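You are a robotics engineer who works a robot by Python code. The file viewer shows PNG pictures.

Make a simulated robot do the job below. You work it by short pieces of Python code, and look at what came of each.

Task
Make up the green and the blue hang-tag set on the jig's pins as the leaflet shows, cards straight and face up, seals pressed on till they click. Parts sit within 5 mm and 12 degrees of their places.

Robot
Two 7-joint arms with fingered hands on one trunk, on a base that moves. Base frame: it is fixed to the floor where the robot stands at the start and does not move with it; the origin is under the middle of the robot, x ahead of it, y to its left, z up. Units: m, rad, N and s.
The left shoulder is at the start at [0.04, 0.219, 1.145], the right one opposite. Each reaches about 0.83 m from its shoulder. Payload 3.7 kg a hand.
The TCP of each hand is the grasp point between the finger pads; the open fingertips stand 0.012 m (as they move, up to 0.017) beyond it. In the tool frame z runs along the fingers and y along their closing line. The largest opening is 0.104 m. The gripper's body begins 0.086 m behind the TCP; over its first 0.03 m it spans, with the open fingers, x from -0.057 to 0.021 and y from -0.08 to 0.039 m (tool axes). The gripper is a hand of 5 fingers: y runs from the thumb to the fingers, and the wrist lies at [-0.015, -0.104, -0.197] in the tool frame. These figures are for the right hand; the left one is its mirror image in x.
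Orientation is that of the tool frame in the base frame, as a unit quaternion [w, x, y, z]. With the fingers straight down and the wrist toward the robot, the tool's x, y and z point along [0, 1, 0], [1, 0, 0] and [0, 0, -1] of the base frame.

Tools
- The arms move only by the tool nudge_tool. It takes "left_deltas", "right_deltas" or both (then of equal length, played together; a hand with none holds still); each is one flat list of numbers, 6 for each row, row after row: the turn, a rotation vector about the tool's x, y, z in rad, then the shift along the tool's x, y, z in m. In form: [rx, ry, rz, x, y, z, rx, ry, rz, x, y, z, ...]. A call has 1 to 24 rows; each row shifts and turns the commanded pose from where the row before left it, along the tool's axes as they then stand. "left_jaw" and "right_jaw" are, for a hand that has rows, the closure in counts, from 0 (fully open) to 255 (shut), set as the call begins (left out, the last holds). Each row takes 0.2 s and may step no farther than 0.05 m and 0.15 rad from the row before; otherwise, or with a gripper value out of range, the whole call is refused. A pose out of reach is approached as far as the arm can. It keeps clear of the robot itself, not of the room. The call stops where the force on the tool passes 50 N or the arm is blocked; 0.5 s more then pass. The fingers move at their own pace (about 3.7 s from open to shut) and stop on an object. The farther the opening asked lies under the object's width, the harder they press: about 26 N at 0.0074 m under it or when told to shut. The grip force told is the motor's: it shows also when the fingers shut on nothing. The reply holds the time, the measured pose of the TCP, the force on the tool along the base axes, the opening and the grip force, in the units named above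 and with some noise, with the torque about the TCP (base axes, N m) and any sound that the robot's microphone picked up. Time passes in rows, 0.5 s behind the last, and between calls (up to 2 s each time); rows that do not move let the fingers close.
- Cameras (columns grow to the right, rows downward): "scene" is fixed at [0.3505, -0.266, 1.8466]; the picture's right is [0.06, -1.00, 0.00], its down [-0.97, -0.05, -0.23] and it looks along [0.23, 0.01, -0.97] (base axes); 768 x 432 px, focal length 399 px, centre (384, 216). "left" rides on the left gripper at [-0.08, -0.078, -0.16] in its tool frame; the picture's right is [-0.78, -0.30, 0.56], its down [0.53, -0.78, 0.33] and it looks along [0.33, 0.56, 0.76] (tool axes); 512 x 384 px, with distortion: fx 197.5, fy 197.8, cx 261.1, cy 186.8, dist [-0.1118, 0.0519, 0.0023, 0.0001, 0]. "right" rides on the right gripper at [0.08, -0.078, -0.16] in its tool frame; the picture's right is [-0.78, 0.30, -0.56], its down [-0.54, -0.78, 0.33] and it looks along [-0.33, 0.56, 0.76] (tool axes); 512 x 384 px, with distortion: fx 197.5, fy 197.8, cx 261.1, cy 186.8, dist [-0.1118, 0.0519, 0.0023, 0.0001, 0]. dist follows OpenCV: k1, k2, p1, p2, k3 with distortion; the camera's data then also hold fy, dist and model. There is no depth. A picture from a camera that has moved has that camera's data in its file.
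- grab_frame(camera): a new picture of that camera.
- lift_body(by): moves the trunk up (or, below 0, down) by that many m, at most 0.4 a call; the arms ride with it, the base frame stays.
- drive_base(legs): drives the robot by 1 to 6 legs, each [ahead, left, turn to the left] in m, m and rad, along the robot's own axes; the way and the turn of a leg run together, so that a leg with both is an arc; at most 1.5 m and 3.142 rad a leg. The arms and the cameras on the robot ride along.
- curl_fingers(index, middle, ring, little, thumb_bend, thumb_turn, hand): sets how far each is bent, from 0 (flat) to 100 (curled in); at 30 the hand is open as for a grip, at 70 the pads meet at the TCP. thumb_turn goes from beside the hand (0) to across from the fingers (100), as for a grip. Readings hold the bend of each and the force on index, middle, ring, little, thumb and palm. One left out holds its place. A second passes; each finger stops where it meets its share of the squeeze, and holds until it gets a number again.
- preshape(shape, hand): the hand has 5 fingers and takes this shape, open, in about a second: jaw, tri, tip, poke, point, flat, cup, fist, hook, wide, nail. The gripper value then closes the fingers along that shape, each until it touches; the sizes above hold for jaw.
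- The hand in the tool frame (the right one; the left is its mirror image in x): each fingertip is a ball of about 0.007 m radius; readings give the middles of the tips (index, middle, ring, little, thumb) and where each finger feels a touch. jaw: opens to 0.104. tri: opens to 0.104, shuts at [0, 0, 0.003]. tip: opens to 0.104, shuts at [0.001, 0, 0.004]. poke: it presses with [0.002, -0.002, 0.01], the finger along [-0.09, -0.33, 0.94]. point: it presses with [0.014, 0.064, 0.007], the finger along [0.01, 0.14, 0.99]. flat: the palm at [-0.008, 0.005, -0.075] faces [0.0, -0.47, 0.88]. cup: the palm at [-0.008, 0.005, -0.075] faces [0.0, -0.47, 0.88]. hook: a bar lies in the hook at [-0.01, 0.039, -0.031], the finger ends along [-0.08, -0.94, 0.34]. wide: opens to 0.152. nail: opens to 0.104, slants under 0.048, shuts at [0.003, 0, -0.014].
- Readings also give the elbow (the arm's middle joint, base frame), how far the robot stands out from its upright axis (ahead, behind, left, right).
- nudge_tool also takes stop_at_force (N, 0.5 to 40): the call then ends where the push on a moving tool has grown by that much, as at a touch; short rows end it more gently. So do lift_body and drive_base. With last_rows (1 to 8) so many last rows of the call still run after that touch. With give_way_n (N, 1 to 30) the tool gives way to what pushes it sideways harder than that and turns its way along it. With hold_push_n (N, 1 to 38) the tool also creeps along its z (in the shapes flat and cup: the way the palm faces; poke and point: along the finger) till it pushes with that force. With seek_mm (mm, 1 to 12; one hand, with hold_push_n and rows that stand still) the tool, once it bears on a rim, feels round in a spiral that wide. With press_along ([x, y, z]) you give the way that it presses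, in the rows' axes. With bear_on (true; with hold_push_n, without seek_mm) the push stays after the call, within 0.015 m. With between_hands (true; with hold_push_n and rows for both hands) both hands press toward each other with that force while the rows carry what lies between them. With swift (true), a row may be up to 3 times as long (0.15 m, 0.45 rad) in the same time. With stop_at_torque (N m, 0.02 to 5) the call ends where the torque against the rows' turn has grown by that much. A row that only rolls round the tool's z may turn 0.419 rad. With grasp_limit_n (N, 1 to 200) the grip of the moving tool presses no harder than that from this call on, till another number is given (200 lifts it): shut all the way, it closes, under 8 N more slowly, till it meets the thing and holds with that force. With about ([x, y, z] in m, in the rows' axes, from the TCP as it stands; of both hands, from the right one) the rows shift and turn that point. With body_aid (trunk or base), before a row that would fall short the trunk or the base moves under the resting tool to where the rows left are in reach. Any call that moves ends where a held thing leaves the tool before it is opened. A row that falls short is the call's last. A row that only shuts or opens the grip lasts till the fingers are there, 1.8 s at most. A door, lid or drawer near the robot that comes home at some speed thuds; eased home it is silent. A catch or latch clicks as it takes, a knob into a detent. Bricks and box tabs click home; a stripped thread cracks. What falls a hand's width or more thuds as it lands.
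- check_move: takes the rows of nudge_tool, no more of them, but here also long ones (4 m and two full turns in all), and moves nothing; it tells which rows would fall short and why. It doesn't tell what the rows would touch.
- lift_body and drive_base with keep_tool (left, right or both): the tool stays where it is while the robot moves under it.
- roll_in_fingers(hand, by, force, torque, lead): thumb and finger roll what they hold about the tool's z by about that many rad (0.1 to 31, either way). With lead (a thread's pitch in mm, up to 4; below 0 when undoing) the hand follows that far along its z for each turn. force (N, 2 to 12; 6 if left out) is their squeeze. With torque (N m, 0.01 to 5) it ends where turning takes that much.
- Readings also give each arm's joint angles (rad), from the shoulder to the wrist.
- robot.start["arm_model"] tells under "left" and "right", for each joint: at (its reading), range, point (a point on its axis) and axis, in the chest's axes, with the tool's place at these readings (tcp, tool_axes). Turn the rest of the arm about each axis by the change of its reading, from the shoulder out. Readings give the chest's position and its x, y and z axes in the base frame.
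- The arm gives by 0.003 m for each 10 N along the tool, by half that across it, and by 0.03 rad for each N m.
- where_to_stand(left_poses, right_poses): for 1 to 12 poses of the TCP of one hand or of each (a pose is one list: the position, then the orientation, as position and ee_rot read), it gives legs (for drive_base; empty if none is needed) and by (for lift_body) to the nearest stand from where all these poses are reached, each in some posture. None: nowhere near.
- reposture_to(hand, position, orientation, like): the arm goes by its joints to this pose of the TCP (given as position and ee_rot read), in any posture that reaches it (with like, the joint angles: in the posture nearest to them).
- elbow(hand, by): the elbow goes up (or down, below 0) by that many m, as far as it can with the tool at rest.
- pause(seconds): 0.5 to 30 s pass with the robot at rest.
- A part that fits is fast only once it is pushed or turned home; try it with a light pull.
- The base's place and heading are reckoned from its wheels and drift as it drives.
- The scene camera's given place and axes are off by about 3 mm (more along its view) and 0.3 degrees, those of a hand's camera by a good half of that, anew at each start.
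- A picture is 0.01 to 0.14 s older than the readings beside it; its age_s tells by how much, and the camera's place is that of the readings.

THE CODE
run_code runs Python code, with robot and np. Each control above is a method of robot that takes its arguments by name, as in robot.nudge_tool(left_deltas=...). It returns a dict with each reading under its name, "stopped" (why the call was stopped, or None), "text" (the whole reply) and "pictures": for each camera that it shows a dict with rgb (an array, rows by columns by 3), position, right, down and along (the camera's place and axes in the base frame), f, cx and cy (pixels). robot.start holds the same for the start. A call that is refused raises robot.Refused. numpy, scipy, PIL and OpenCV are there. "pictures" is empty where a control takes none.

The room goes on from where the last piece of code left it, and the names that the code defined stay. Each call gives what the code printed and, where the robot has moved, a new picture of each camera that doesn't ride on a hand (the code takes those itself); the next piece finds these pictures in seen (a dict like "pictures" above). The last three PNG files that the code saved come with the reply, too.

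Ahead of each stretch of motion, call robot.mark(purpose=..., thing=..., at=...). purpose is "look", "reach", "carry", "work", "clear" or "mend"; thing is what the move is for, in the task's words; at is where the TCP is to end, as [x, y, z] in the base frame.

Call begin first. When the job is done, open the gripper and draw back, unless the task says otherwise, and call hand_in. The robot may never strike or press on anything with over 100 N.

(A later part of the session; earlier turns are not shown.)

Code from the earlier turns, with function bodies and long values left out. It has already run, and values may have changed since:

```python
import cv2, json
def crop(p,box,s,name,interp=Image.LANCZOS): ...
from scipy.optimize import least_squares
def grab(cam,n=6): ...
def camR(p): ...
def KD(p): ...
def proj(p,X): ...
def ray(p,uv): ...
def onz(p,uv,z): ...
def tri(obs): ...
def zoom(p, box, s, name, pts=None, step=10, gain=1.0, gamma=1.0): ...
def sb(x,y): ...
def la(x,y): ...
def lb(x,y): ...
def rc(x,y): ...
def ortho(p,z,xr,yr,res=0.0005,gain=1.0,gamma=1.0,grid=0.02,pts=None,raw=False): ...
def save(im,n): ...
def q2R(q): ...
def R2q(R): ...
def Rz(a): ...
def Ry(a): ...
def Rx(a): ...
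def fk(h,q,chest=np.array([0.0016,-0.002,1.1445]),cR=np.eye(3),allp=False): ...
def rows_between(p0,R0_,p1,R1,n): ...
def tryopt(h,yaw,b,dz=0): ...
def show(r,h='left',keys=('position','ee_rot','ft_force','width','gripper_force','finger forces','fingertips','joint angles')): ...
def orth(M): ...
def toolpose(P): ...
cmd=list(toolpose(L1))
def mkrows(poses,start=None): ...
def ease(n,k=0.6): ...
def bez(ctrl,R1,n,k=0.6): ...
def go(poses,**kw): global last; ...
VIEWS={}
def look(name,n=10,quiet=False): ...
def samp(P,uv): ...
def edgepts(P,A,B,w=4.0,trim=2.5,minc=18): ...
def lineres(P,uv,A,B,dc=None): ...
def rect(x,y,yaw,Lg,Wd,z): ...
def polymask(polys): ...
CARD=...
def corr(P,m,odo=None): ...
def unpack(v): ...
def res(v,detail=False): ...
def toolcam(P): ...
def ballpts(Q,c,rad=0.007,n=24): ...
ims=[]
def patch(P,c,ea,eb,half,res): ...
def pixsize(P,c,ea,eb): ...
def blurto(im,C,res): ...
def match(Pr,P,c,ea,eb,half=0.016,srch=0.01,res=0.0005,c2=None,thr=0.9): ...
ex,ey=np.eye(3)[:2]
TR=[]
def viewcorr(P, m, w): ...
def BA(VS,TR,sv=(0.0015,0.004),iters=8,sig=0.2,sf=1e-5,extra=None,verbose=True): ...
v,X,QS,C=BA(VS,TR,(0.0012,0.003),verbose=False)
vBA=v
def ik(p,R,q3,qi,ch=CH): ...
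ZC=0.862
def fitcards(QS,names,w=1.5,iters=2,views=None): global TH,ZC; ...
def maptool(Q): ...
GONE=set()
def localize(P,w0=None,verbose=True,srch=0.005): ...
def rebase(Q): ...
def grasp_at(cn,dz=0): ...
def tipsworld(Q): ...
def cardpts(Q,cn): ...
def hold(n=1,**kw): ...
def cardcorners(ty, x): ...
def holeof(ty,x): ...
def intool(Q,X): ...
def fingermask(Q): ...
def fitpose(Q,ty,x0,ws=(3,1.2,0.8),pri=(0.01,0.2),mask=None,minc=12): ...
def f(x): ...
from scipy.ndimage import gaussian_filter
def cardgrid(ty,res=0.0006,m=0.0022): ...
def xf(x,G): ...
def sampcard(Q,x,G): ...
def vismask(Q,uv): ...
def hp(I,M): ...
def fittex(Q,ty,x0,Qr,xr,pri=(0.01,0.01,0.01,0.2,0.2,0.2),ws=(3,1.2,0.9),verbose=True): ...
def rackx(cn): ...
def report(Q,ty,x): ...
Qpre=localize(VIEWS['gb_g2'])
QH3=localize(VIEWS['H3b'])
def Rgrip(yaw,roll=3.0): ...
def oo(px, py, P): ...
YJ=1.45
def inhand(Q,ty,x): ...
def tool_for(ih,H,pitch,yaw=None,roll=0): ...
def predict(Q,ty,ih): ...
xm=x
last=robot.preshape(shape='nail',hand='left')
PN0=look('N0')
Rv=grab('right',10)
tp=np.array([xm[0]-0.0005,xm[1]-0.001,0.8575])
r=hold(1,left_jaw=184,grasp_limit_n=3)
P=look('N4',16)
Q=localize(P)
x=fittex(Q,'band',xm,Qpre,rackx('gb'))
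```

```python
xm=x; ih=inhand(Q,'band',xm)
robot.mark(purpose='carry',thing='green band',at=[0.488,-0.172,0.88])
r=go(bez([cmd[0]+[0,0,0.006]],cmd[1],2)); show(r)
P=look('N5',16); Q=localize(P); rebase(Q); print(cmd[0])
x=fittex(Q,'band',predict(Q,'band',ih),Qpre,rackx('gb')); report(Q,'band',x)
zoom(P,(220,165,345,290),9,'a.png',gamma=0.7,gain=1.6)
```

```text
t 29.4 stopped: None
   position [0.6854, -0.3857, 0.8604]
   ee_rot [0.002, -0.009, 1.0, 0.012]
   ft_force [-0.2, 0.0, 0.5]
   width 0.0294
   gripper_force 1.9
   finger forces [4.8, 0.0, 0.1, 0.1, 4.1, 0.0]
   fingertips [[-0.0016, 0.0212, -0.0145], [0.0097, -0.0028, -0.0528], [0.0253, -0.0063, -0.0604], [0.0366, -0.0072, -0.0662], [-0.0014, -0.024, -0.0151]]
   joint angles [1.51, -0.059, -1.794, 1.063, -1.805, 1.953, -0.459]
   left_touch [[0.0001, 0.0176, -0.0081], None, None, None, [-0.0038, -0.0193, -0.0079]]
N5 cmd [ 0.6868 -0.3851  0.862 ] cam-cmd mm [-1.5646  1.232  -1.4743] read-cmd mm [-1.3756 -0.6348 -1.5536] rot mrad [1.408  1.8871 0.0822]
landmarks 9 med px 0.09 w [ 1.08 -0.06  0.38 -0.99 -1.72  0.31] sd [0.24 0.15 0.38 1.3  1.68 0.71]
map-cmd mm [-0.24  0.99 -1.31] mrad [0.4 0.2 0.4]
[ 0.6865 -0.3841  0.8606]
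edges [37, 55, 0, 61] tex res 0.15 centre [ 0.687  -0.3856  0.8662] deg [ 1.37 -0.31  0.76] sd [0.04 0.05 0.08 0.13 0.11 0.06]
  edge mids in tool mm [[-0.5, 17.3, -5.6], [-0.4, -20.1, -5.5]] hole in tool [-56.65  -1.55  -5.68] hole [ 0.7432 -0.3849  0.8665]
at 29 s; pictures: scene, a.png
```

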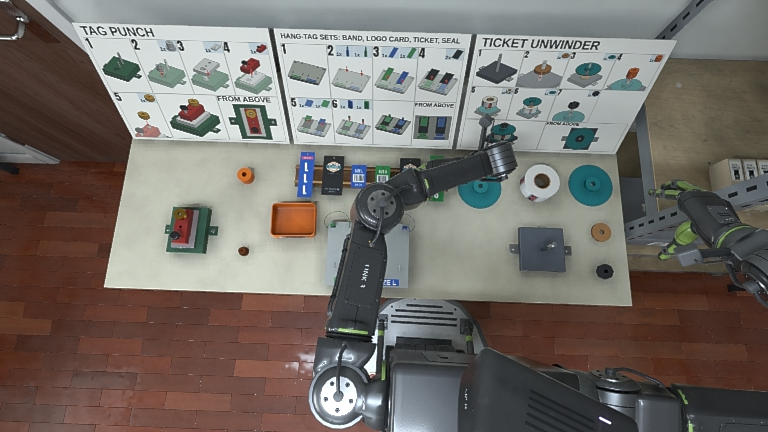

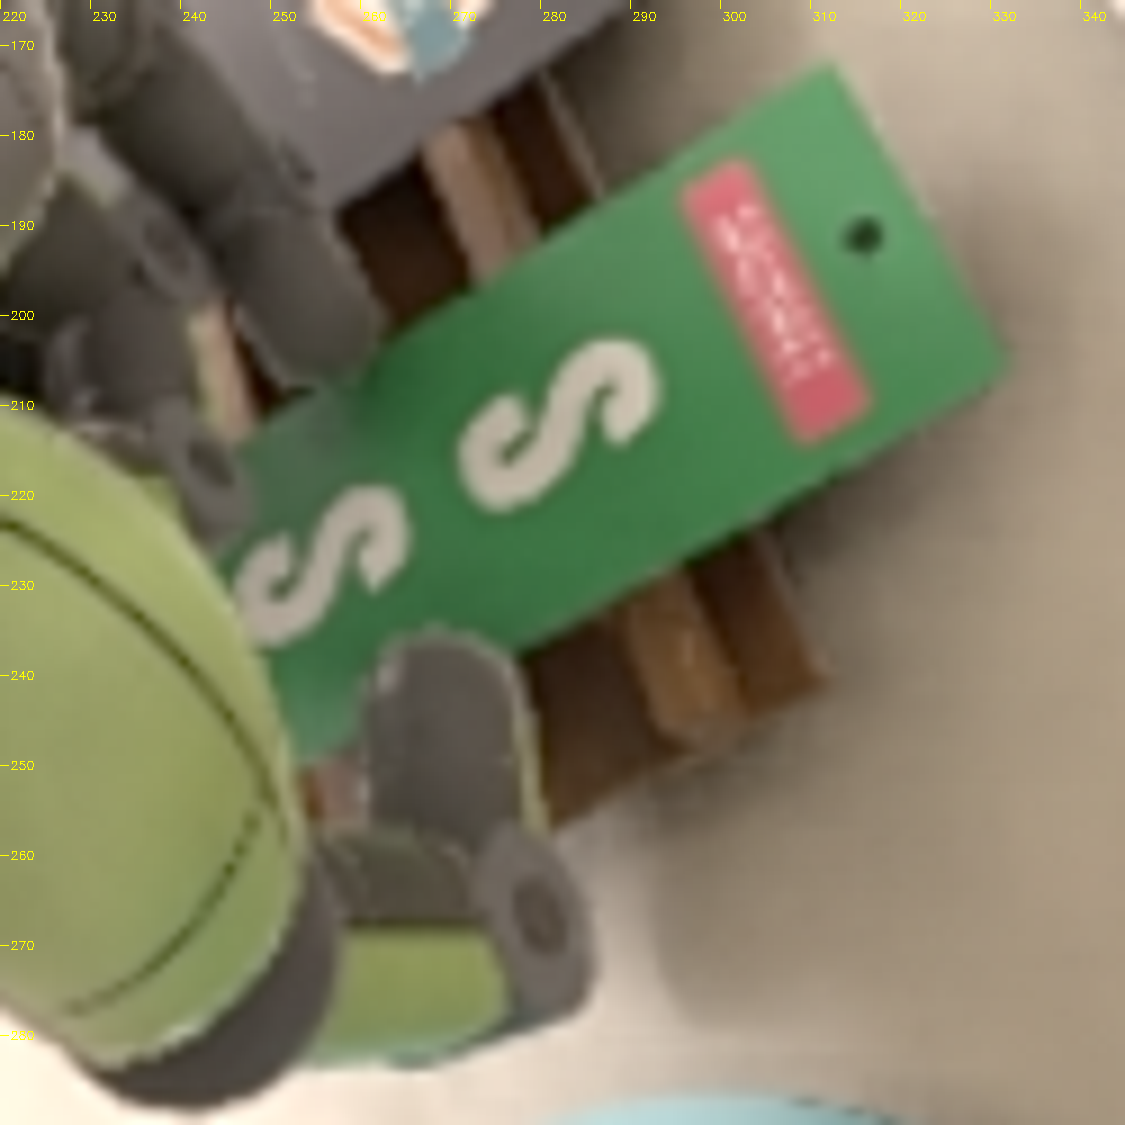

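```python
ih=inhand(Q,'band',x)
last=robot.pause(seconds=1.0); show(last,keys=('width','finger forces'))
P=look('N6',10); Q=localize(P); rebase(Q)
x=fittex(Q,'band',predict(Q,'band',ih),Qpre,rackx('gb')); report(Q,'band',x)
ih2=inhand(Q,'band',x)
if np.linalg.norm(ih2[0]-ih[0])<0.001 and last['left_finger forces'][0]>1:
    ih=ih2
    _,R1_=tool_for(ih,[0,0,0],0)
    p0=cmd[0].copy()
    poses=bez([p0+[0,0,0.04],p0+[-0.01,0.005,0.08],[0.56,-0.29,0.93],[0.508,-0.224,0.912]],R1_,16,k=0.85)
    print(robot.check_move(left_deltas=mkrows(poses))['text'])
    r=go(poses); show(r)
    P=look('J1',16); Q=localize(P); rebase(Q); print(cmd[0])
    x=fittex(Q,'band',predict(Q,'band',ih),Qpre,rackx('gb')); report(Q,'band',x)
    zoom(P,(150,0,512,384),3,'a.png',step=20,gamma=0.8)
    save(ortho(Q,0.875,(0.50,0.60),(-0.335,-0.105),0.00016,grid=0.01),'b.png')
```

```text
t 30.4 stopped: None
   width 0.0294
   finger forces [6.9, 0.0, 0.1, 0.1, 5.7, 0.0]
   left_mean force [0.12, -0.01, 0.17]
   left_touch [[0.0008, 0.0171, -0.0082], None, None, None, [-0.0046, -0.0182, -0.009]]
   right_mean force [-0.27, 0.0, 0.15]
N6 cmd [ 0.6865 -0.3841  0.8606] cam-cmd mm [-1.1959  0.0017 -0.3438] read-cmd mm [-1.0326 -1.8272 -0.4416] rot mrad [ 1.2082  1.73   -0.6491]
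landmarks 8 med px 0.12 w [ 1.02 -0.31  0.59 -1.33 -1.06  0.19] sd [0.25 0.17 0.4  1.49 1.88 0.81]
map-cmd mm [-0.02 -0.53  0.06] mrad [-0.1  0.7 -0.5]
edges [38, 55, 0, 57] tex res 0.16 centre [ 0.687  -0.3863  0.8663] deg [ 0.93 -1.09  0.79] sd [0.04 0.05 0.08 0.13 0.11 0.06]
  edge mids in tool mm [[-0.5, 17.1, -5.5], [-0.5, -20.2, -5.8]] hole in tool [-56.68  -1.61  -6.57] hole [ 0.7432 -0.3855  0.8674]
every row is in reach
left fingertips at the last pose, as now bent (base frame): [[0.509, -0.204, 0.925], [0.499, -0.229, 0.964], [0.484, -0.232, 0.973], [0.472, -0.234, 0.979], [0.509, -0.249, 0.927]]
t 34.1 stopped: None
   position [0.5087, -0.2246, 0.9131]
   ee_rot [-0.01, -0.012, 1.0, 0.003]
   ft_force [-0.2, 0.4, 0.2]
   width 0.0295
   gripper_force 2.9
   finger forces [6.7, 0.0, 0.0, 0.0, 5.2, 0.0]
   fingertips [[-0.0013, 0.0222, -0.0138], [0.009, -0.0029, -0.0528], [0.0254, -0.0055, -0.0602], [0.0347, -0.0075, -0.0663], [-0.0014, -0.024, -0.0151]]
   joint angles [1.979, 0.49, -2.14, 2.203, -1.44, 1.723, 0.023]
   left_touch [[-0.0001, 0.0174, -0.0076], None, None, None, [-0.0038, -0.0193, -0.0089]]
J1 cmd [ 0.508 -0.224  0.912] cam-cmd mm [ 0.3579 -0.4077  0.1703] read-cmd mm [ 0.7 -0.6  1.1] rot mrad [ 0.029   1.1418 -0.4405]
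landmarks 4 med px 0.07 w [-0.32  1.73  0.11  2.66  0.82 -0.  ] sd [0.62 0.43 0.79 2.06 2.51 1.33]
map-cmd mm [-0.09  1.74  0.56] mrad [ 2.7  2.  -0.4]
[ 0.5079 -0.2223  0.9126]
edges [37, 55, 0, 68] tex res 0.17 centre [ 0.5085 -0.2237  0.9183] deg [-0.93  0.74  1.65] sd [0.04 0.04 0.08 0.12 0.11 0.06]
  edge mids in tool mm [[-0.4, 17.2, -5.2], [-0.4, -20.1, -6.2]] hole in tool [-56.6   -1.31  -6.  ] hole [ 0.5646 -0.2221  0.9175]
at 34 s; pictures: scene, a.png, b.png
```

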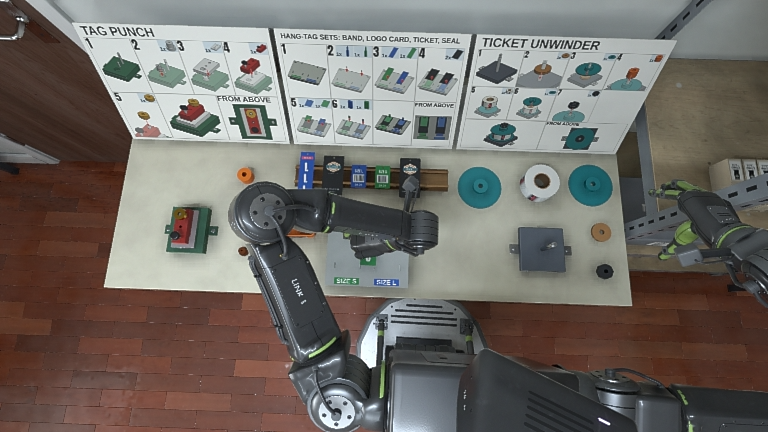

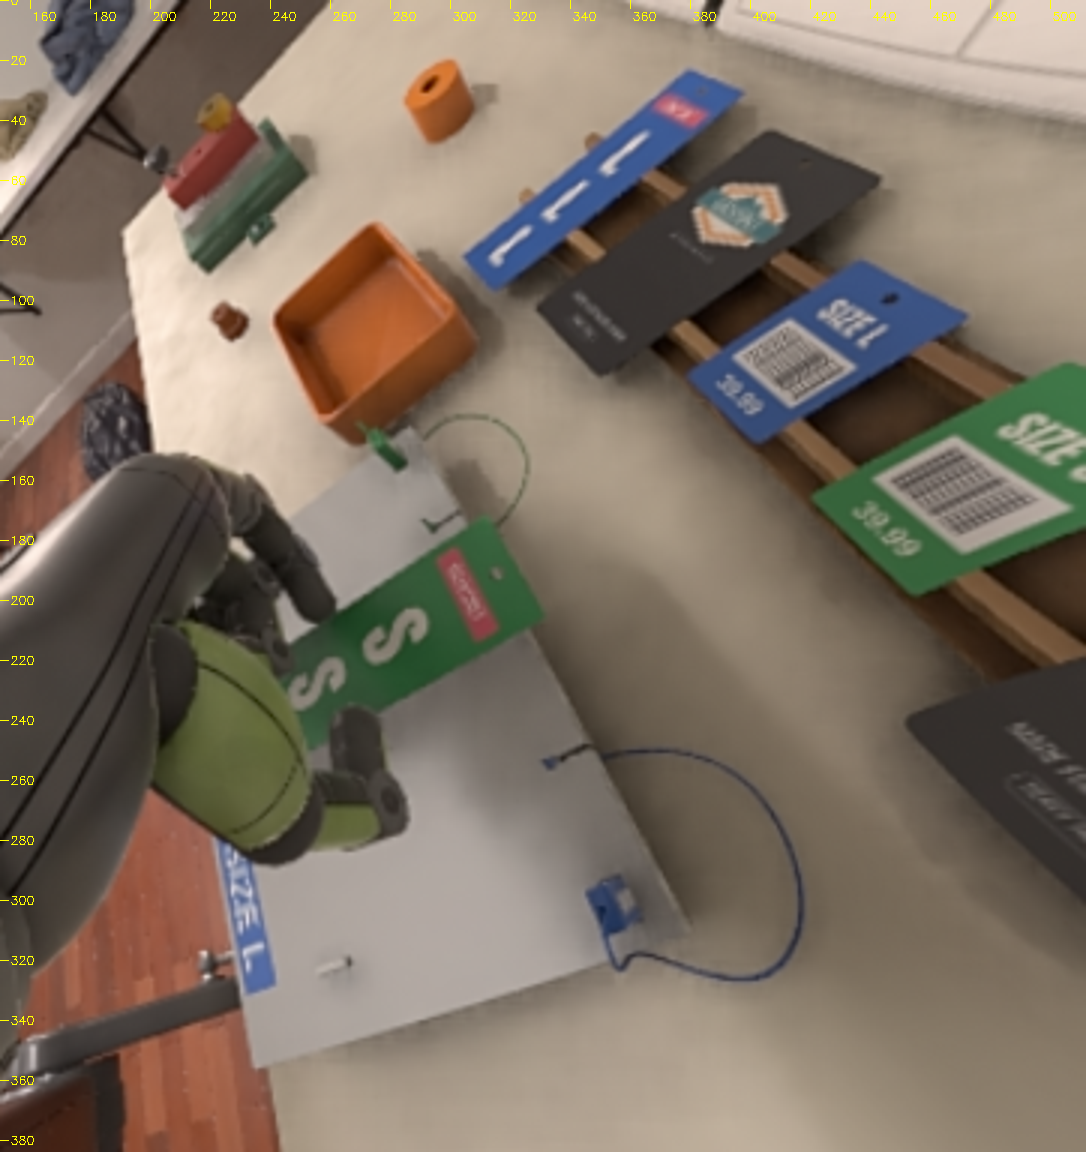

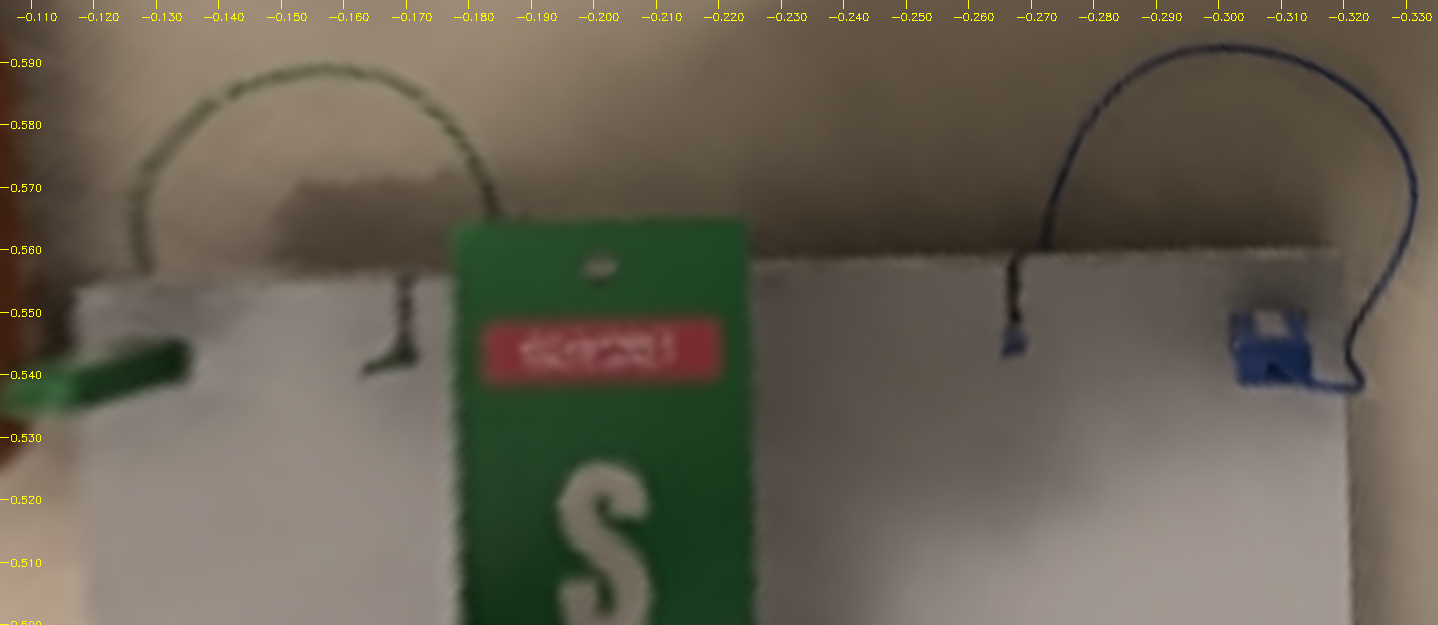

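```python
J1=VIEWS['J1']
def slotpts(Q,A,B,w=0.003):
    A=np.array(A);B=np.array(B);d=(B-A)/np.linalg.norm(B-A);n=np.cross([0,0,1.],d); out=[]
    s=np.linspace(-w,w,61)
    for t0 in(0.25,0.75):
        c=0
        for it in range(3):
            X=A+(B-A)*np.linspace(t0-.25,t0+.25,9)[:,None,None]+n*(s+c)[None,:,None]
            uv=proj(Q,X.reshape(-1,3)); H,W=Q['rgb'].shape[:2]
            if uv.min()<2 or uv[:,0].max()>W-2 or uv[:,1].max()>H-2: return np.zeros((0,2))
            if 'mask' in Q and Q['mask'][uv[:,1].astype(int),uv[:,0].astype(int)].any(): return np.zeros((0,2))
            g=samp(Q,uv).mean(-1).reshape(9,-1).mean(0); bg=np.interp(s,[-w*.9,w*.9],[g[:6].mean(),g[-6:].mean()]); dk=bg-g
            if dk.max()<6: return np.zeros((0,2))
            dk=np.maximum(dk-0.3*dk.max(),0); c+=(dk*s).sum()/dk.sum()
        out.append(proj(Q,A+(B-A)*t0+n*c)[0])
    return np.array(out)
# jig: x,y of the middle between the pins, z, yaw, pin half-spacing, half-width, far edge, near edge
JG=np.array([0.5452,-0.2198,0.8765,np.radians(1.45),0.0485,0.1002,0.0122,-0.1455])
def jp(J,a,b,c=0): return np.array([J[0],J[1],J[2]+c])+Rz(np.degrees(J[3]))@np.array([a,b,0])
def jlines(J):
    return dict(far=(jp(J,J[6],J[5]),jp(J,J[6],-J[5])),right=(jp(J,J[6]-0.03,-J[5]),jp(J,J[7],-J[5])),near=(jp(J,J[7],-J[5]),jp(J,J[7],J[5])),left=(jp(J,J[7],J[5]),jp(J,J[6]-0.03,J[5])),
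      sg=(jp(J,0.0045,J[4]),jp(J,0.0105,J[4])),sb=(jp(J,0.0045,-J[4]),jp(J,0.0105,-J[4])))
def heldmask(Q,ty=None,x=None):
    m=polymask([[(0,384),(0,238),(92,226),(190,146),(228,146),(250,172),(266,198),(266,212),(254,226),(280,232),(291,272),(286,286),(245,294),(196,270),(140,384)]]).astype(np.uint8)
    if ty: cv2.fillPoly(m,[np.round(proj(Q,cardcorners(ty,x))).astype(np.int32)],1)
    return cv2.dilate(m,np.ones((5,5),np.uint8))>0
xJ1=x.copy(); J1['mask']=heldmask(Q,'band',xJ1); wJ=J1['w'].copy()
def rackedges(Q,w=1.5):
    out=[]
    for cn in CARD:
        if cn in GONE: continue
        Cc=cardcorners(CARD[cn][0],rackx(cn))
        for e in range(4):
            uv=edgepts(Q,Cc[e],Cc[(e+1)%4],w=w)
            if len(uv):
                A,B=Cc[e].copy(),Cc[(e+1)%4].copy()
                if ((A+B)/2-Cc.mean(0))@(Q['position']-A)>0: A[2]-=TH;B[2]-=TH
                out.append((uv,A,B,ray(Q,uv)@camR(Q)))
    return out
for it in range(3):
    QJ=viewcorr(J1,vBA[:6],wJ); QQ={'S0':QS['S0'],'L0':QS['L0'],'R0':QS['R0'],'J1':QJ}; OJ=[]
    for vn,q in QQ.items():
        for k,(A,B) in jlines(JG).items():
            uv=slotpts(q,A,B,0.003 if vn=='J1' else 0.005) if k[0]=='s' else edgepts(q,A,B,w=2 if it==0 else 1.2,minc=10)
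            if len(uv) and not(vn=='R0' and k[0]=='s'): OJ.append((vn,k,uv,ray(q,uv)@camR(q)))
    RE=rackedges(QJ); ids=list(J1['obs']); Xs=np.array([TR[i]['Xs'] for i in ids]);U=np.array([J1['obs'][i] for i in ids])
    def f(v,det=False):
        q=dict(QQ);q['J1']=viewcorr(J1,vBA[:6],v[8:]);Ls=jlines(v[:8])
        rs=[lineres(q[vn],uv,*Ls[k],dc) for vn,k,uv,dc in OJ]; re=[lineres(q['J1'],uv,A,B,dc) for uv,A,B,dc in RE]
        if det: return rs,re
        return np.concatenate([r_/(0.08 if o[1][0]=='s' else 0.25)/np.sqrt(len(r_)/2) for r_,o in zip(rs,OJ)]+[r_/0.2/np.sqrt(len(r_)/2) for r_ in re]+[(proj(q['J1'],Xs)-U).ravel()/0.15,v[8:]/np.array([.0012]*3+[.003]*3)])
    s=least_squares(f,np.r_[JG,wJ],x_scale=1e-3); JG,wJ=s.x[:8],s.x[8:]
print(np.round(JG*1e3,2),np.round(wJ*1e3,2)); print(np.round(np.sqrt(np.diag(np.linalg.inv(s.jac.T@s.jac)))*1e3,2))
rs,re=f(s.x,True); print([(o[0],o[1],len(r_),round(r_.mean(),2)) for r_,o in zip(rs,OJ)]); print(np.round([r_.mean() for r_ in re],2))
QJ=viewcorr(J1,vBA[:6],wJ); print(jp(JG,0,JG[4]),jp(JG,0,-JG[4]))
ims=[]
for sg in(1,-1):
    c=jp(JG,0,sg*JG[4]); u=proj(QJ,c)[0].astype(int)
    ims.append(zoom(J1,(u[0]-14,u[1]-14,u[0]+18,u[1]+12),22,None,pts=proj(QJ,[c,c+[0,0,0.005],c+[0,0,0.01]]),gain=1.5,step=5))
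save(np.hstack(ims),'a.png')
save(np.hstack([zoom(J1,(262,132,300,168),18,None,gain=1.5,step=5),zoom(J1,(338,286,376,322),18,None,gain=1.8,step=5)]),'b.png')
```

```text
[-1105.05  -262.03   876.3     25.78    48.39   100.37  1662.97  1506.6 ] [-1.5   1.06 -0.58  5.04 -3.74 -0.38]
Traceback (most recent call last):
  File "code36", line 54, in <module>
    print(np.round(JG*1e3,2),np.round(wJ*1e3,2)); print(np.round(np.sqrt(np.diag(np.linalg.inv(s.jac.T@s.jac)))*1e3,2))
                                                                                 ~~~~~~~~~~~~~^^^^^^^^^^^^^^^
numpy.linalg.LinAlgError: Singular matrix
at 34 s; pictures: none, as the robot has not moved
```

```python
JG=np.array([0.5452,-0.2198,0.8763,np.radians(1.45),0.0484,0.1003,0.0122,-0.1445])
def f2(v): return np.r_[f(v),(v[6]-0.0122)/1e-6]
s=least_squares(f2,np.r_[JG,wJ],x_scale=1e-3); JG,wJ=s.x[:8],s.x[8:]
print(np.round(JG*1e3,2),np.round(wJ*1e3,2)); print(np.round(np.sqrt(np.diag(np.linalg.inv(s.jac.T@s.jac)))*1e3,2))
rs,re=f(s.x,True); print([(o[0],o[1],len(r_),float(round(r_.mean(),2))) for r_,o in zip(rs,OJ)]); print(np.round([r_.mean() for r_ in re],2))
QJ=viewcorr(J1,vBA[:6],wJ); print(jp(JG,0,JG[4]),jp(JG,0,-JG[4])); print(proj(QJ,Xs)-U)
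ims=[]
for sg in(1,-1):
    c=jp(JG,0,sg*JG[4]); u=proj(QJ,c)[0].astype(int)
    ims.append(zoom(J1,(u[0]-14,u[1]-14,u[0]+18,u[1]+12),22,None,pts=proj(QJ,[c,c+[0,0,0.005],c+[0,0,0.01]]),gain=1.5,step=5))
save(np.hstack(ims),'a.png')
save(np.hstack([zoom(J1,(262,132,300,168),18,None,gain=1.5,step=5),zoom(J1,(338,286,376,322),18,None,gain=1.8,step=5)]),'b.png')
```

```text
[  545.17  -219.48   876.3     25.78 -5307.84   100.37    12.2   -144.17] [-1.5   1.06 -0.58  5.04 -3.74 -0.38]
Traceback (most recent call last):
  File "code37", line 5, in <module>
    print(np.round(JG*1e3,2),np.round(wJ*1e3,2)); print(np.round(np.sqrt(np.diag(np.linalg.inv(s.jac.T@s.jac)))*1e3,2))
                                                                                 ~~~~~~~~~~~~~^^^^^^^^^^^^^^^
numpy.linalg.LinAlgError: Singular matrix
at 34 s; pictures: none, as the robot has not moved
```

```python
JG=np.array([0.5452,-0.2195,0.8763,np.radians(1.47),0.0484,0.1003,0.0122,-0.1442])
for it in range(2):
    QJ=viewcorr(J1,vBA[:6],wJ); QQ={'S0':QS['S0'],'L0':QS['L0'],'R0':QS['R0'],'J1':QJ}; OJ=[]
    for vn,q in QQ.items():
        for k,(A,B) in jlines(JG).items():
            uv=slotpts(q,A,B,0.003 if vn=='J1' else 0.005) if k[0]=='s' else edgepts(q,A,B,w=1.2,minc=10)
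            if len(uv) and not(vn=='R0' and k[0]=='s'): OJ.append((vn,k,uv,ray(q,uv)@camR(q)))
    RE=rackedges(QJ)
    s=least_squares(f2,np.r_[JG,wJ],x_scale=1e-3); JG,wJ=s.x[:8],s.x[8:]
print(np.round(JG*1e3,2),np.round(wJ*1e3,2)); print(np.round(np.sqrt(np.diag(np.linalg.inv(s.jac.T@s.jac)))*1e3,2))
rs,re=f(s.x,True); print([(o[0],o[1],len(r_),float(round(r_.mean(),2))) for r_,o in zip(rs,OJ)]); print(np.round([r_.mean() for r_ in re],2))
QJ=viewcorr(J1,vBA[:6],wJ); print(jp(JG,0,JG[4]),jp(JG,0,-JG[4])); print(proj(QJ,Xs)-U)
ims=[]
for sg in(1,-1):
    c=jp(JG,0,sg*JG[4]); u=proj(QJ,c)[0].astype(int)
    ims.append(zoom(J1,(u[0]-14,u[1]-14,u[0]+18,u[1]+12),22,None,pts=proj(QJ,[c,c+[0,0,0.005],c+[0,0,0.01]]),gain=1.5,step=5))
save(np.hstack(ims),'a.png')
save(np.hstack([zoom(J1,(262,132,300,168),18,None,gain=1.5,step=5),zoom(J1,(338,286,376,322),18,None,gain=1.8,step=5)]),'b.png')
```

```text
[ 545.17 -219.65  876.34   24.07   48.26  100.43   12.2  -144.12] [-1.44  0.97 -0.48  5.09 -3.39 -0.22]
[0.17 0.06 0.24 1.32 0.05 0.14 0.   0.3  0.35 0.25 0.3  1.23 1.49 0.56]
[('S0', 'far', 70, 0.66), ('S0', 'right', 51, 0.07), ('S0', 'near', 33, 1.41), ('S0', 'left', 51, 0.05), ('S0', 'sg', 2, -0.17), ('S0', 'sb', 2, 0.09), ('L0', 'far', 148, 0.22), ('L0', 'left', 110, -0.41), ('L0', 'sg', 2, 0.11), ('R0', 'far', 59, 0.23), ('R0', 'right', 51, -0.14), ('R0', 'near', 46, -0.7), ('R0', 'left', 61, 0.1), ('J1', 'far', 110, -0.43), ('J1', 'right', 114, 0.07), ('J1', 'near', 41, -0.52), ('J1', 'left', 20, 0.24), ('J1', 'sg', 2, 0.03), ('J1', 'sb', 2, -0.04)]
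[-0.03 -0.01 -0.09  0.1  -0.17 -0.04 -0.09  0.02 -0.02 -0.08  0.17 -0.18 -0.21  0.27  0.12 -0.24 -0.28]
[ 0.544  -0.1714  0.8763] [ 0.5463 -0.2679  0.8763]
[[ 0.2041 -0.0783]
 [-0.0052  0.1454]
 [ 0.0311  0.0459]
 [-0.0058 -0.2805]]
at 34 s; pictures: a.png, b.png
```

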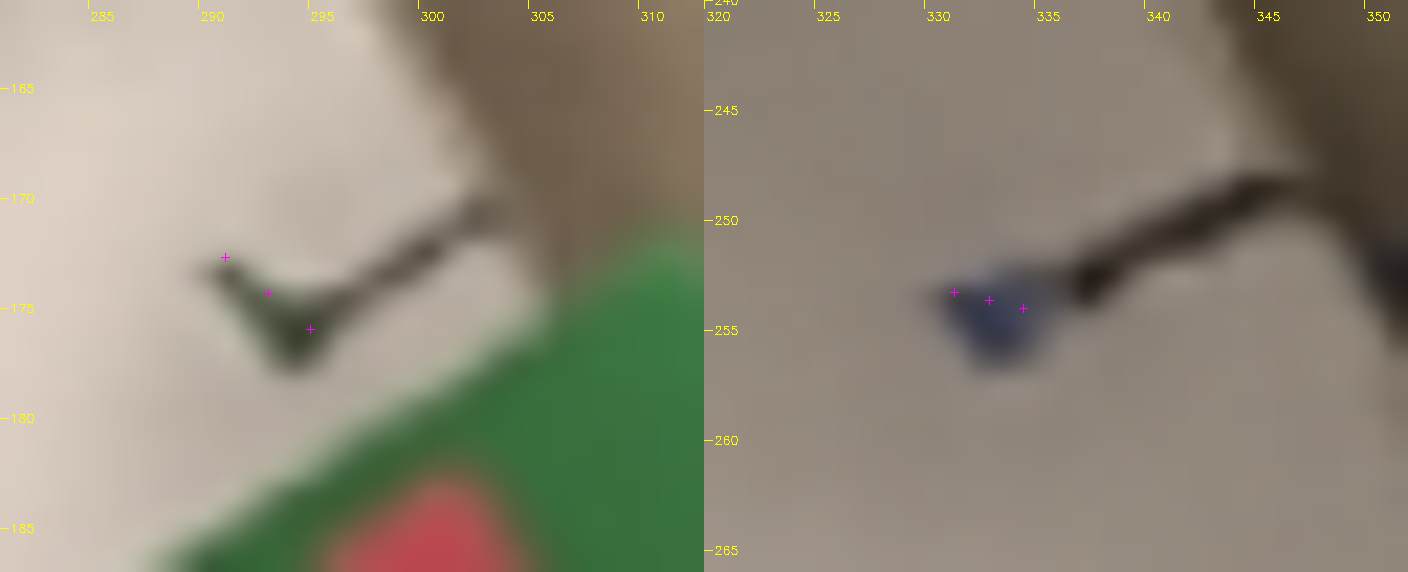

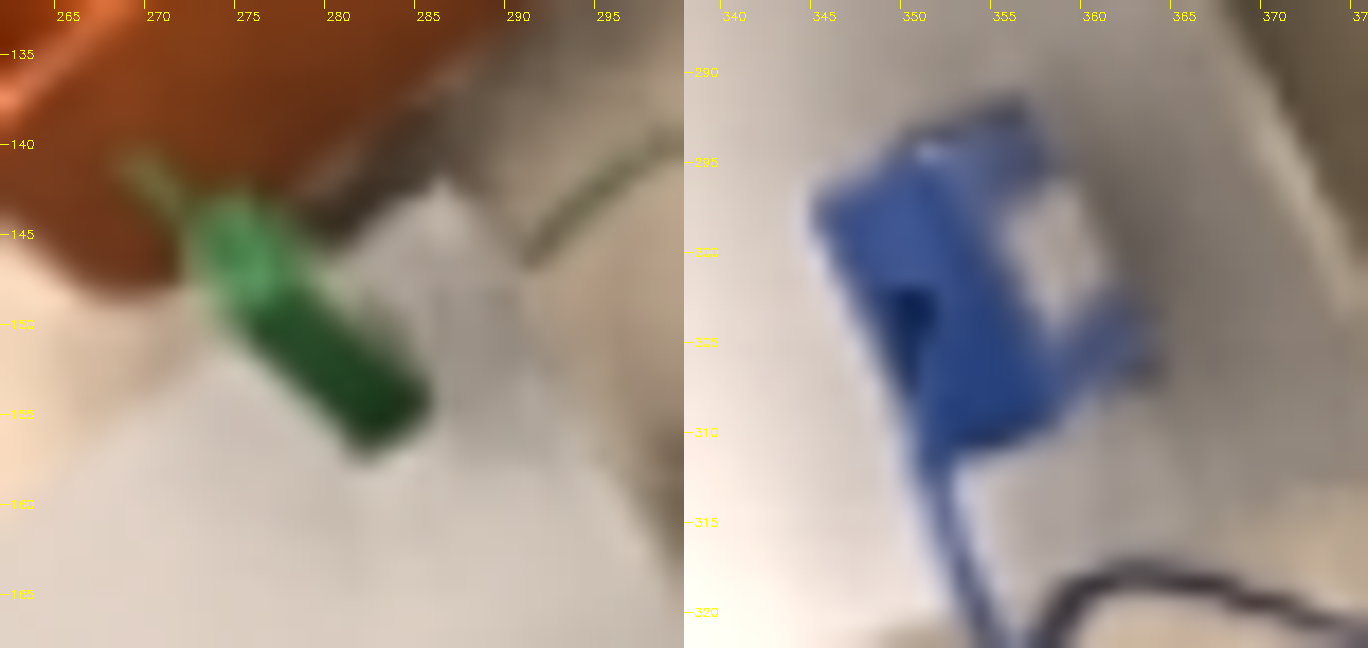

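```python
rebase(QJ); x=fittex(QJ,'band',predict(QJ,'band',ih),Qpre,rackx('gb')); ih=inhand(QJ,'band',x); report(QJ,'band',x)
ZJ=JG[2]; PIN={'g':jp(JG,-0.001,JG[4]),'b':jp(JG,-0.001,-JG[4])}
tp,Rt=tool_for(ih,PIN['g']+[-0.011,0,0.0145],0)
robot.mark(purpose='carry',thing='green band',at=list(tool_for(ih,PIN['g']+[0,0,0.004],0)[0]))
r=go(bez([tp+[0.002,-0.008,0.014],tp],Rt,7,k=0.9)); show(r,keys=('width','finger forces','joint angles'))
def localizeJ(P,ty=None,ih=None,slots=('sg','sb'),verbose=True):
    Q=localize(P,verbose=False); w=P['w'].copy(); ids=list(P['obs']); Xs=np.array([TR[i]['Xs'] for i in ids]).reshape(-1,3);U=np.array([P['obs'][i] for i in ids]).reshape(-1,2)
    P['mask']=heldmask(Q,ty,predict(Q,ty,ih) if ty else None); Ls=jlines(JG)
    for it in range(3):
        Q=viewcorr(P,vBA[:6],w); RE=rackedges(Q,2 if it==0 else 1.2); O=[]
        for k,(A,B) in Ls.items():
            if k[0]=='s' and k not in slots: continue
            uv=slotpts(Q,A,B) if k[0]=='s' else edgepts(Q,A,B,w=2 if it==0 else 1.2,minc=10)
            if len(uv): O.append((k,uv,ray(Q,uv)@camR(Q)))
        def f(w,det=False):
            q=viewcorr(P,vBA[:6],w); rs=[lineres(q,uv,*Ls[k],dc)-JB.get(k,0) for k,uv,dc in O]; re=[lineres(q,uv,A,B,dc) for uv,A,B,dc in RE]
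            if det: return rs,re
            return np.concatenate([r_/(0.08 if o[0][0]=='s' else 0.25)/np.sqrt(len(r_)/2)*wt for r_,o,wt in zip(rs,O,W1)]+[r_/0.2/np.sqrt(len(r_)/2)*wt for r_,wt in zip(re,W2)]+[(proj(q,Xs)-U).ravel()/0.15 if len(U) else [],w/np.array([.0012]*3+[.003]*3)])
        rs,re=f(w,True); W1=[1/np.sqrt(1+(r_.mean()/(0.4 if it else 1.5))**2) for r_ in rs]; W2=[1/np.sqrt(1+(r_.mean()/(0.4 if it else 1.5))**2) for r_ in re]
        s=least_squares(f,w,x_scale=1e-3); w=s.x
    rs,re=f(w,True); P['w']=w
    if verbose: print('w',np.round(w*1e3,2),'sd',np.round(np.sqrt(np.diag(np.linalg.inv(s.jac.T@s.jac)))*1e3,2),'lm',len(U),[(o[0],len(r_),float(round(r_.mean(),2))) for r_,o in zip(rs,O)],'rack rms %.2f'%(np.sqrt(np.mean([r_.mean()**2 for r_ in re])) if re else 0))
    return viewcorr(P,vBA[:6],w)
JB=dict(far=-0.43,right=0.07,near=-0.52,left=0.24)
P=look('J2',20); Q=localizeJ(P,'band',ih); rebase(Q); QJ2=Q
x=fittex(Q,'band',predict(Q,'band',ih),Qpre,rackx('gb')); report(Q,'band',x)
zoom(P,(270,130,440,330),6,'a.png',gain=1.3)
ims=[]
for k in 'gb':
    c=PIN[k]; u=proj(Q,c)[0].astype(int)
    ims.append(zoom(P,(u[0]-14,u[1]-14,u[0]+18,u[1]+12),22,None,pts=proj(Q,[c,c+[0,0,0.005],c+[0,0,0.01]]),gain=1.8,step=5))
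save(np.hstack(ims),'b.png')
```

```text
map-cmd mm [-0.44 -0.35 -0.75] mrad [ 2.4 -4.2 -0.2]
edges [37, 55, 0, 68] tex res 0.17 centre [ 0.508  -0.2241  0.9175] deg [-0.79  0.5   1.63] sd [0.04 0.04 0.08 0.12 0.11 0.06]
  edge mids in tool mm [[-0.4, 17.2, -5.2], [-0.4, -20.1, -6.2]] hole in tool [-56.6   -1.31  -6.  ] hole [ 0.5642 -0.2225  0.917 ]
t 36.0 stopped: None
   width 0.0295
   finger forces [6.5, 0.0, 0.0, 0.1, 5.2, 0.0]
   joint angles [1.965, 0.637, -2.272, 2.363, -1.602, 1.686, 0.073]
   left_touch [[-0.0005, 0.0174, -0.0077], None, None, None, [-0.004, -0.0187, -0.0085]]
J2 cmd [ 0.4754 -0.1713  0.8852] cam-cmd mm [-0.8539 -1.6814  0.0629] read-cmd mm [ 0.5313 -2.4231  0.441 ] rot mrad [-10.3584   5.7575   3.5525]
w [ 1.6   0.59 -0.29  1.77  3.62  1.67] sd [0.36 0.24 0.16 1.39 1.42 0.63] lm 2 [('far', 386, 0.47), ('near', 90, 0.02), ('left', 36, -0.04), ('sg', 2, 0.02), ('sb', 2, -0.01)] rack rms 0.10
map-cmd mm [ 0.05 -0.95  0.21] mrad [-8.6  9.4  5.2]
edges [39, 55, 0, 67] tex res 0.17 centre [ 0.476  -0.1738  0.8911] deg [-0.3   0.38  1.71] sd [0.04 0.04 0.08 0.12 0.11 0.06]
  edge mids in tool mm [[-0.4, 17.2, -5.3], [-0.4, -20.1, -6.2]] hole in tool [-56.62  -1.37  -6.19] hole [ 0.5321 -0.1721  0.8907]
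at 36 s; pictures: scene, a.png, b.png
```

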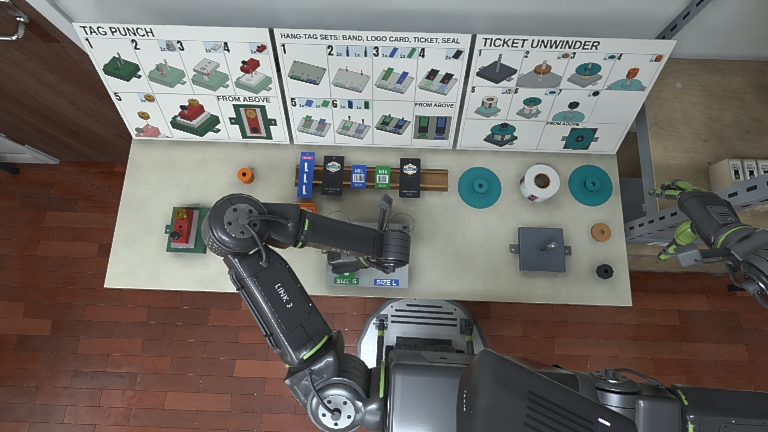

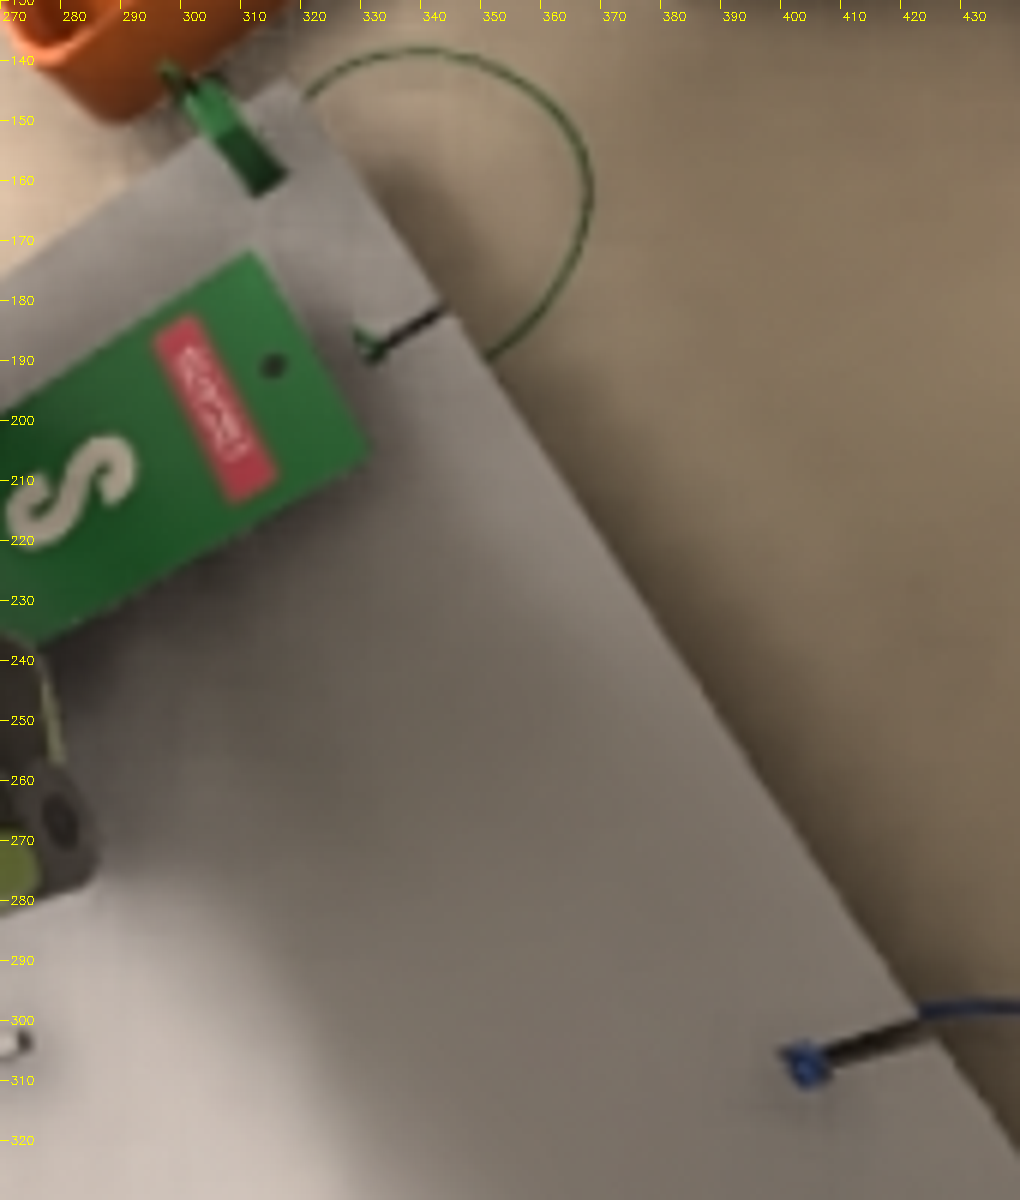

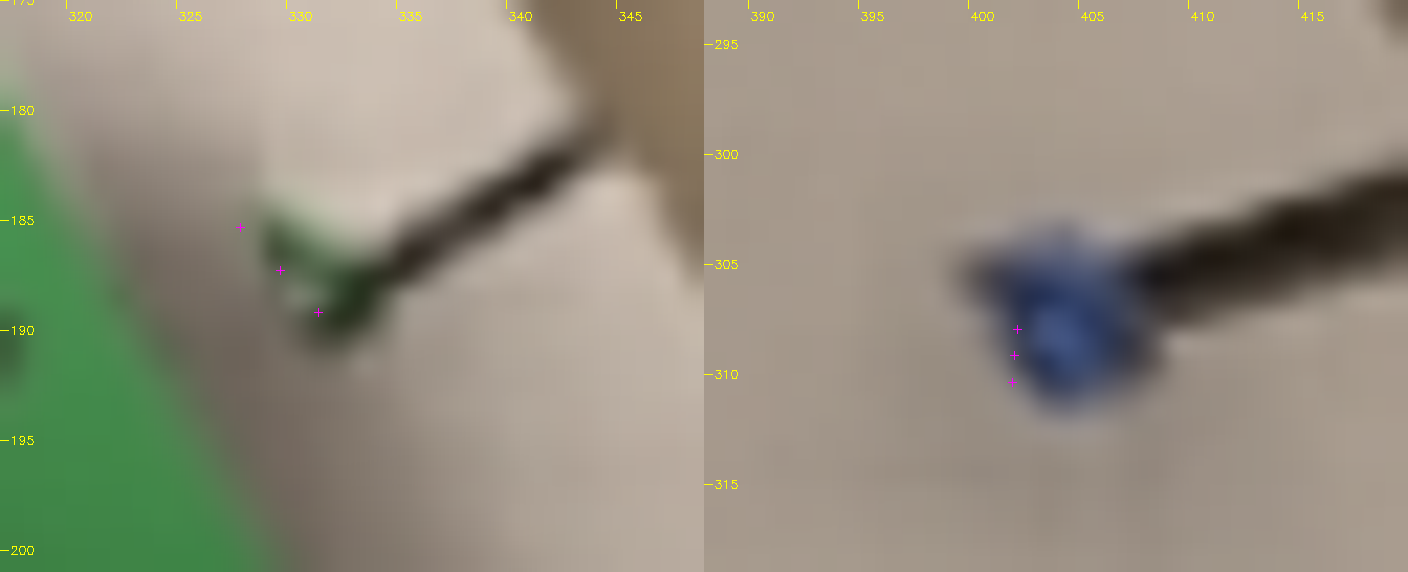

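```python
JB['far']=0.0
def pinwin(Q,c,half=(7,6),ss=5,maskpoly=None):
    u=proj(Q,c+[0.001,0,0.004])[0].astype(int); sc_=np.linalg.svd(pixsize(Q,c,ex,ey))[1][0]/1000; hx,hy=int(half[0]*max(1,sc_*0.85)),int(half[1]*max(1,sc_*0.85)); m=3
    us=np.arange((u[0]-hx-m)*ss,(u[0]+hx+m+1)*ss)/ss+.5/ss; vs=np.arange((u[1]-hy-m)*ss,(u[1]+hy+m+1)*ss)/ss+.5/ss
    U_,V_=np.meshgrid(us,vs); d=ray(Q,np.c_[U_.ravel(),V_.ravel()]); d=d[:,:2]/-d[:,2:]
    img=Q['rgbf'][u[1]-hy:u[1]+hy+1,u[0]-hx:u[0]+hx+1]; ok=np.ones(img.shape[:2],bool)
    if maskpoly is not None:
        mm=np.zeros((384,512),np.uint8); cv2.fillPoly(mm,[np.round(maskpoly).astype(np.int32)],1); ok=~(cv2.dilate(mm,np.ones((5,5),np.uint8))>0)[u[1]-hy:u[1]+hy+1,u[0]-hx:u[0]+hx+1]
    return dict(Q=Q,d=d,shape=U_.shape,ss=ss,m=m,img=img,ok=ok)
def pinrender(W,xy,tilt,shape,sig):
    r0,h0,r1,h1,H,sw=shape; pos=W['Q']['position']; e=0.00012
    sdist=np.full(len(W['d']),1.0)
    for h in np.linspace(0,H,22):
        q=pos[:2]+W['d']*(pos[2]-ZJ-h)-xy-np.array(tilt)*h; sdist=np.minimum(sdist,np.hypot(q[:,0],q[:,1])-np.interp(h,[h0,h1],[r0,r1]))
    pin=1/(1+np.exp(np.clip(sdist/e,-30,30)))
    q=(pos[:2]+W['d']*(pos[2]-ZJ)-xy)@Rz(YJ)[:2,:2]; sl=1/(1+np.exp(np.clip(np.maximum(np.abs(q[:,1])-sw,-q[:,0])/e,-30,30)))*(1-pin)
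    so=1/(1+np.exp(np.clip((np.abs(q).max(1)-r0-0.0002)/e,-30,30)))*(1-pin)*(1-sl)
    def dn(a):
        a=gaussian_filter(a.reshape(W['shape']),sig*W['ss']); s=W['ss'];m=W['m']; return a[s//2::s,s//2::s][m:-m,m:-m]
    Lr=[dn(pin),dn(sl),dn(so)]; h_,w_=Lr[0].shape; A,B=np.meshgrid(np.linspace(-1,1,w_),np.linspace(-1,1,h_)); bg=1-sum(Lr)
    Bs=np.stack(Lr+[bg,bg*A,bg*B,bg*A*A,bg*A*B,bg*B*B],-1); co=np.linalg.lstsq(Bs[W['ok']],W['img'][W['ok']],rcond=None)[0]
    return Bs@co
Ws=[pinwin(QJ,PIN['g'],maskpoly=proj(QJ,cardcorners('band',predict(QJ,'band',ih)))),pinwin(QJ2,PIN['g']+[0.001,0,0],maskpoly=proj(QJ2,cardcorners('band',x))),pinwin(QJ,PIN['b']),pinwin(QJ2,PIN['b']+[0.001,0,0])]
sh0=np.array([0.0015,0.003,0.0007,0.005,0.0105,0.0009])
def fp(v,tsd,det=False):
    R_=[pinrender(W,v[2*i:2*i+2],v[8+2*(i//2):10+2*(i//2)]*100,v[12:18],v[18]*1e3) for i,W in enumerate(Ws)]
    if det: return R_
    return np.concatenate([(r_-W['img'])[W['ok']].ravel()/8 for r_,W in zip(R_,Ws)]+[v[8:12]/tsd,(v[12:18]-sh0)/0.002])
for tsd in(0.0005,0.00002):
    v0=np.r_[PIN['g'][:2],PIN['g'][:2]+[0.0012,0],PIN['b'][:2],PIN['b'][:2]+[0.0012,0],0,0,0,0,sh0,0.0006]
    s=least_squares(lambda d:fp(v0+d*1e-3,tsd),np.zeros(19),diff_step=None,max_nfev=25); vp=v0+s.x*1e-3
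    print(np.round(vp[:8]*1e3,2),'tilt mm/10mm',np.round(vp[8:12]*1e3,2),'shape',np.round(vp[12:]*1e3,2),s.cost)
R_=fp(vp,1,True)
save(np.vstack([np.hstack([cv2.resize(np.clip(a*1.5,0,255).astype(np.uint8),(340,300),interpolation=cv2.INTER_NEAREST) for a in row]) for row in([W['img'] for W in Ws],R_)]),'a.png')
print('hole',holeof('band',x),proj(QJ2,holeof('band',x)))
zoom(P,(305,181,327,201),30,'b.png',pts=proj(QJ2,holeof('band',x)),gain=2,step=5)
```

```text
[ 543.3  -171.45  543.59 -171.52  545.27 -267.93  546.49 -267.94] tilt mm/10mm [ 0.06 -0.24  0.57 -0.24] shape [1.75 1.31 0.78 4.75 9.18 0.94 0.52] 335.1885607502687
[ 543.28 -171.45  543.6  -171.52  545.41 -267.93  546.51 -267.95] tilt mm/10mm [-0.   -0.    0.   -0.01] shape [1.74 1.26 0.78 4.54 8.83 0.94 0.53] 340.5571116992914
hole [ 0.5321 -0.1721  0.8907] [[315.4027 190.8077]]
at 36 s; pictures: a.png, b.png
```

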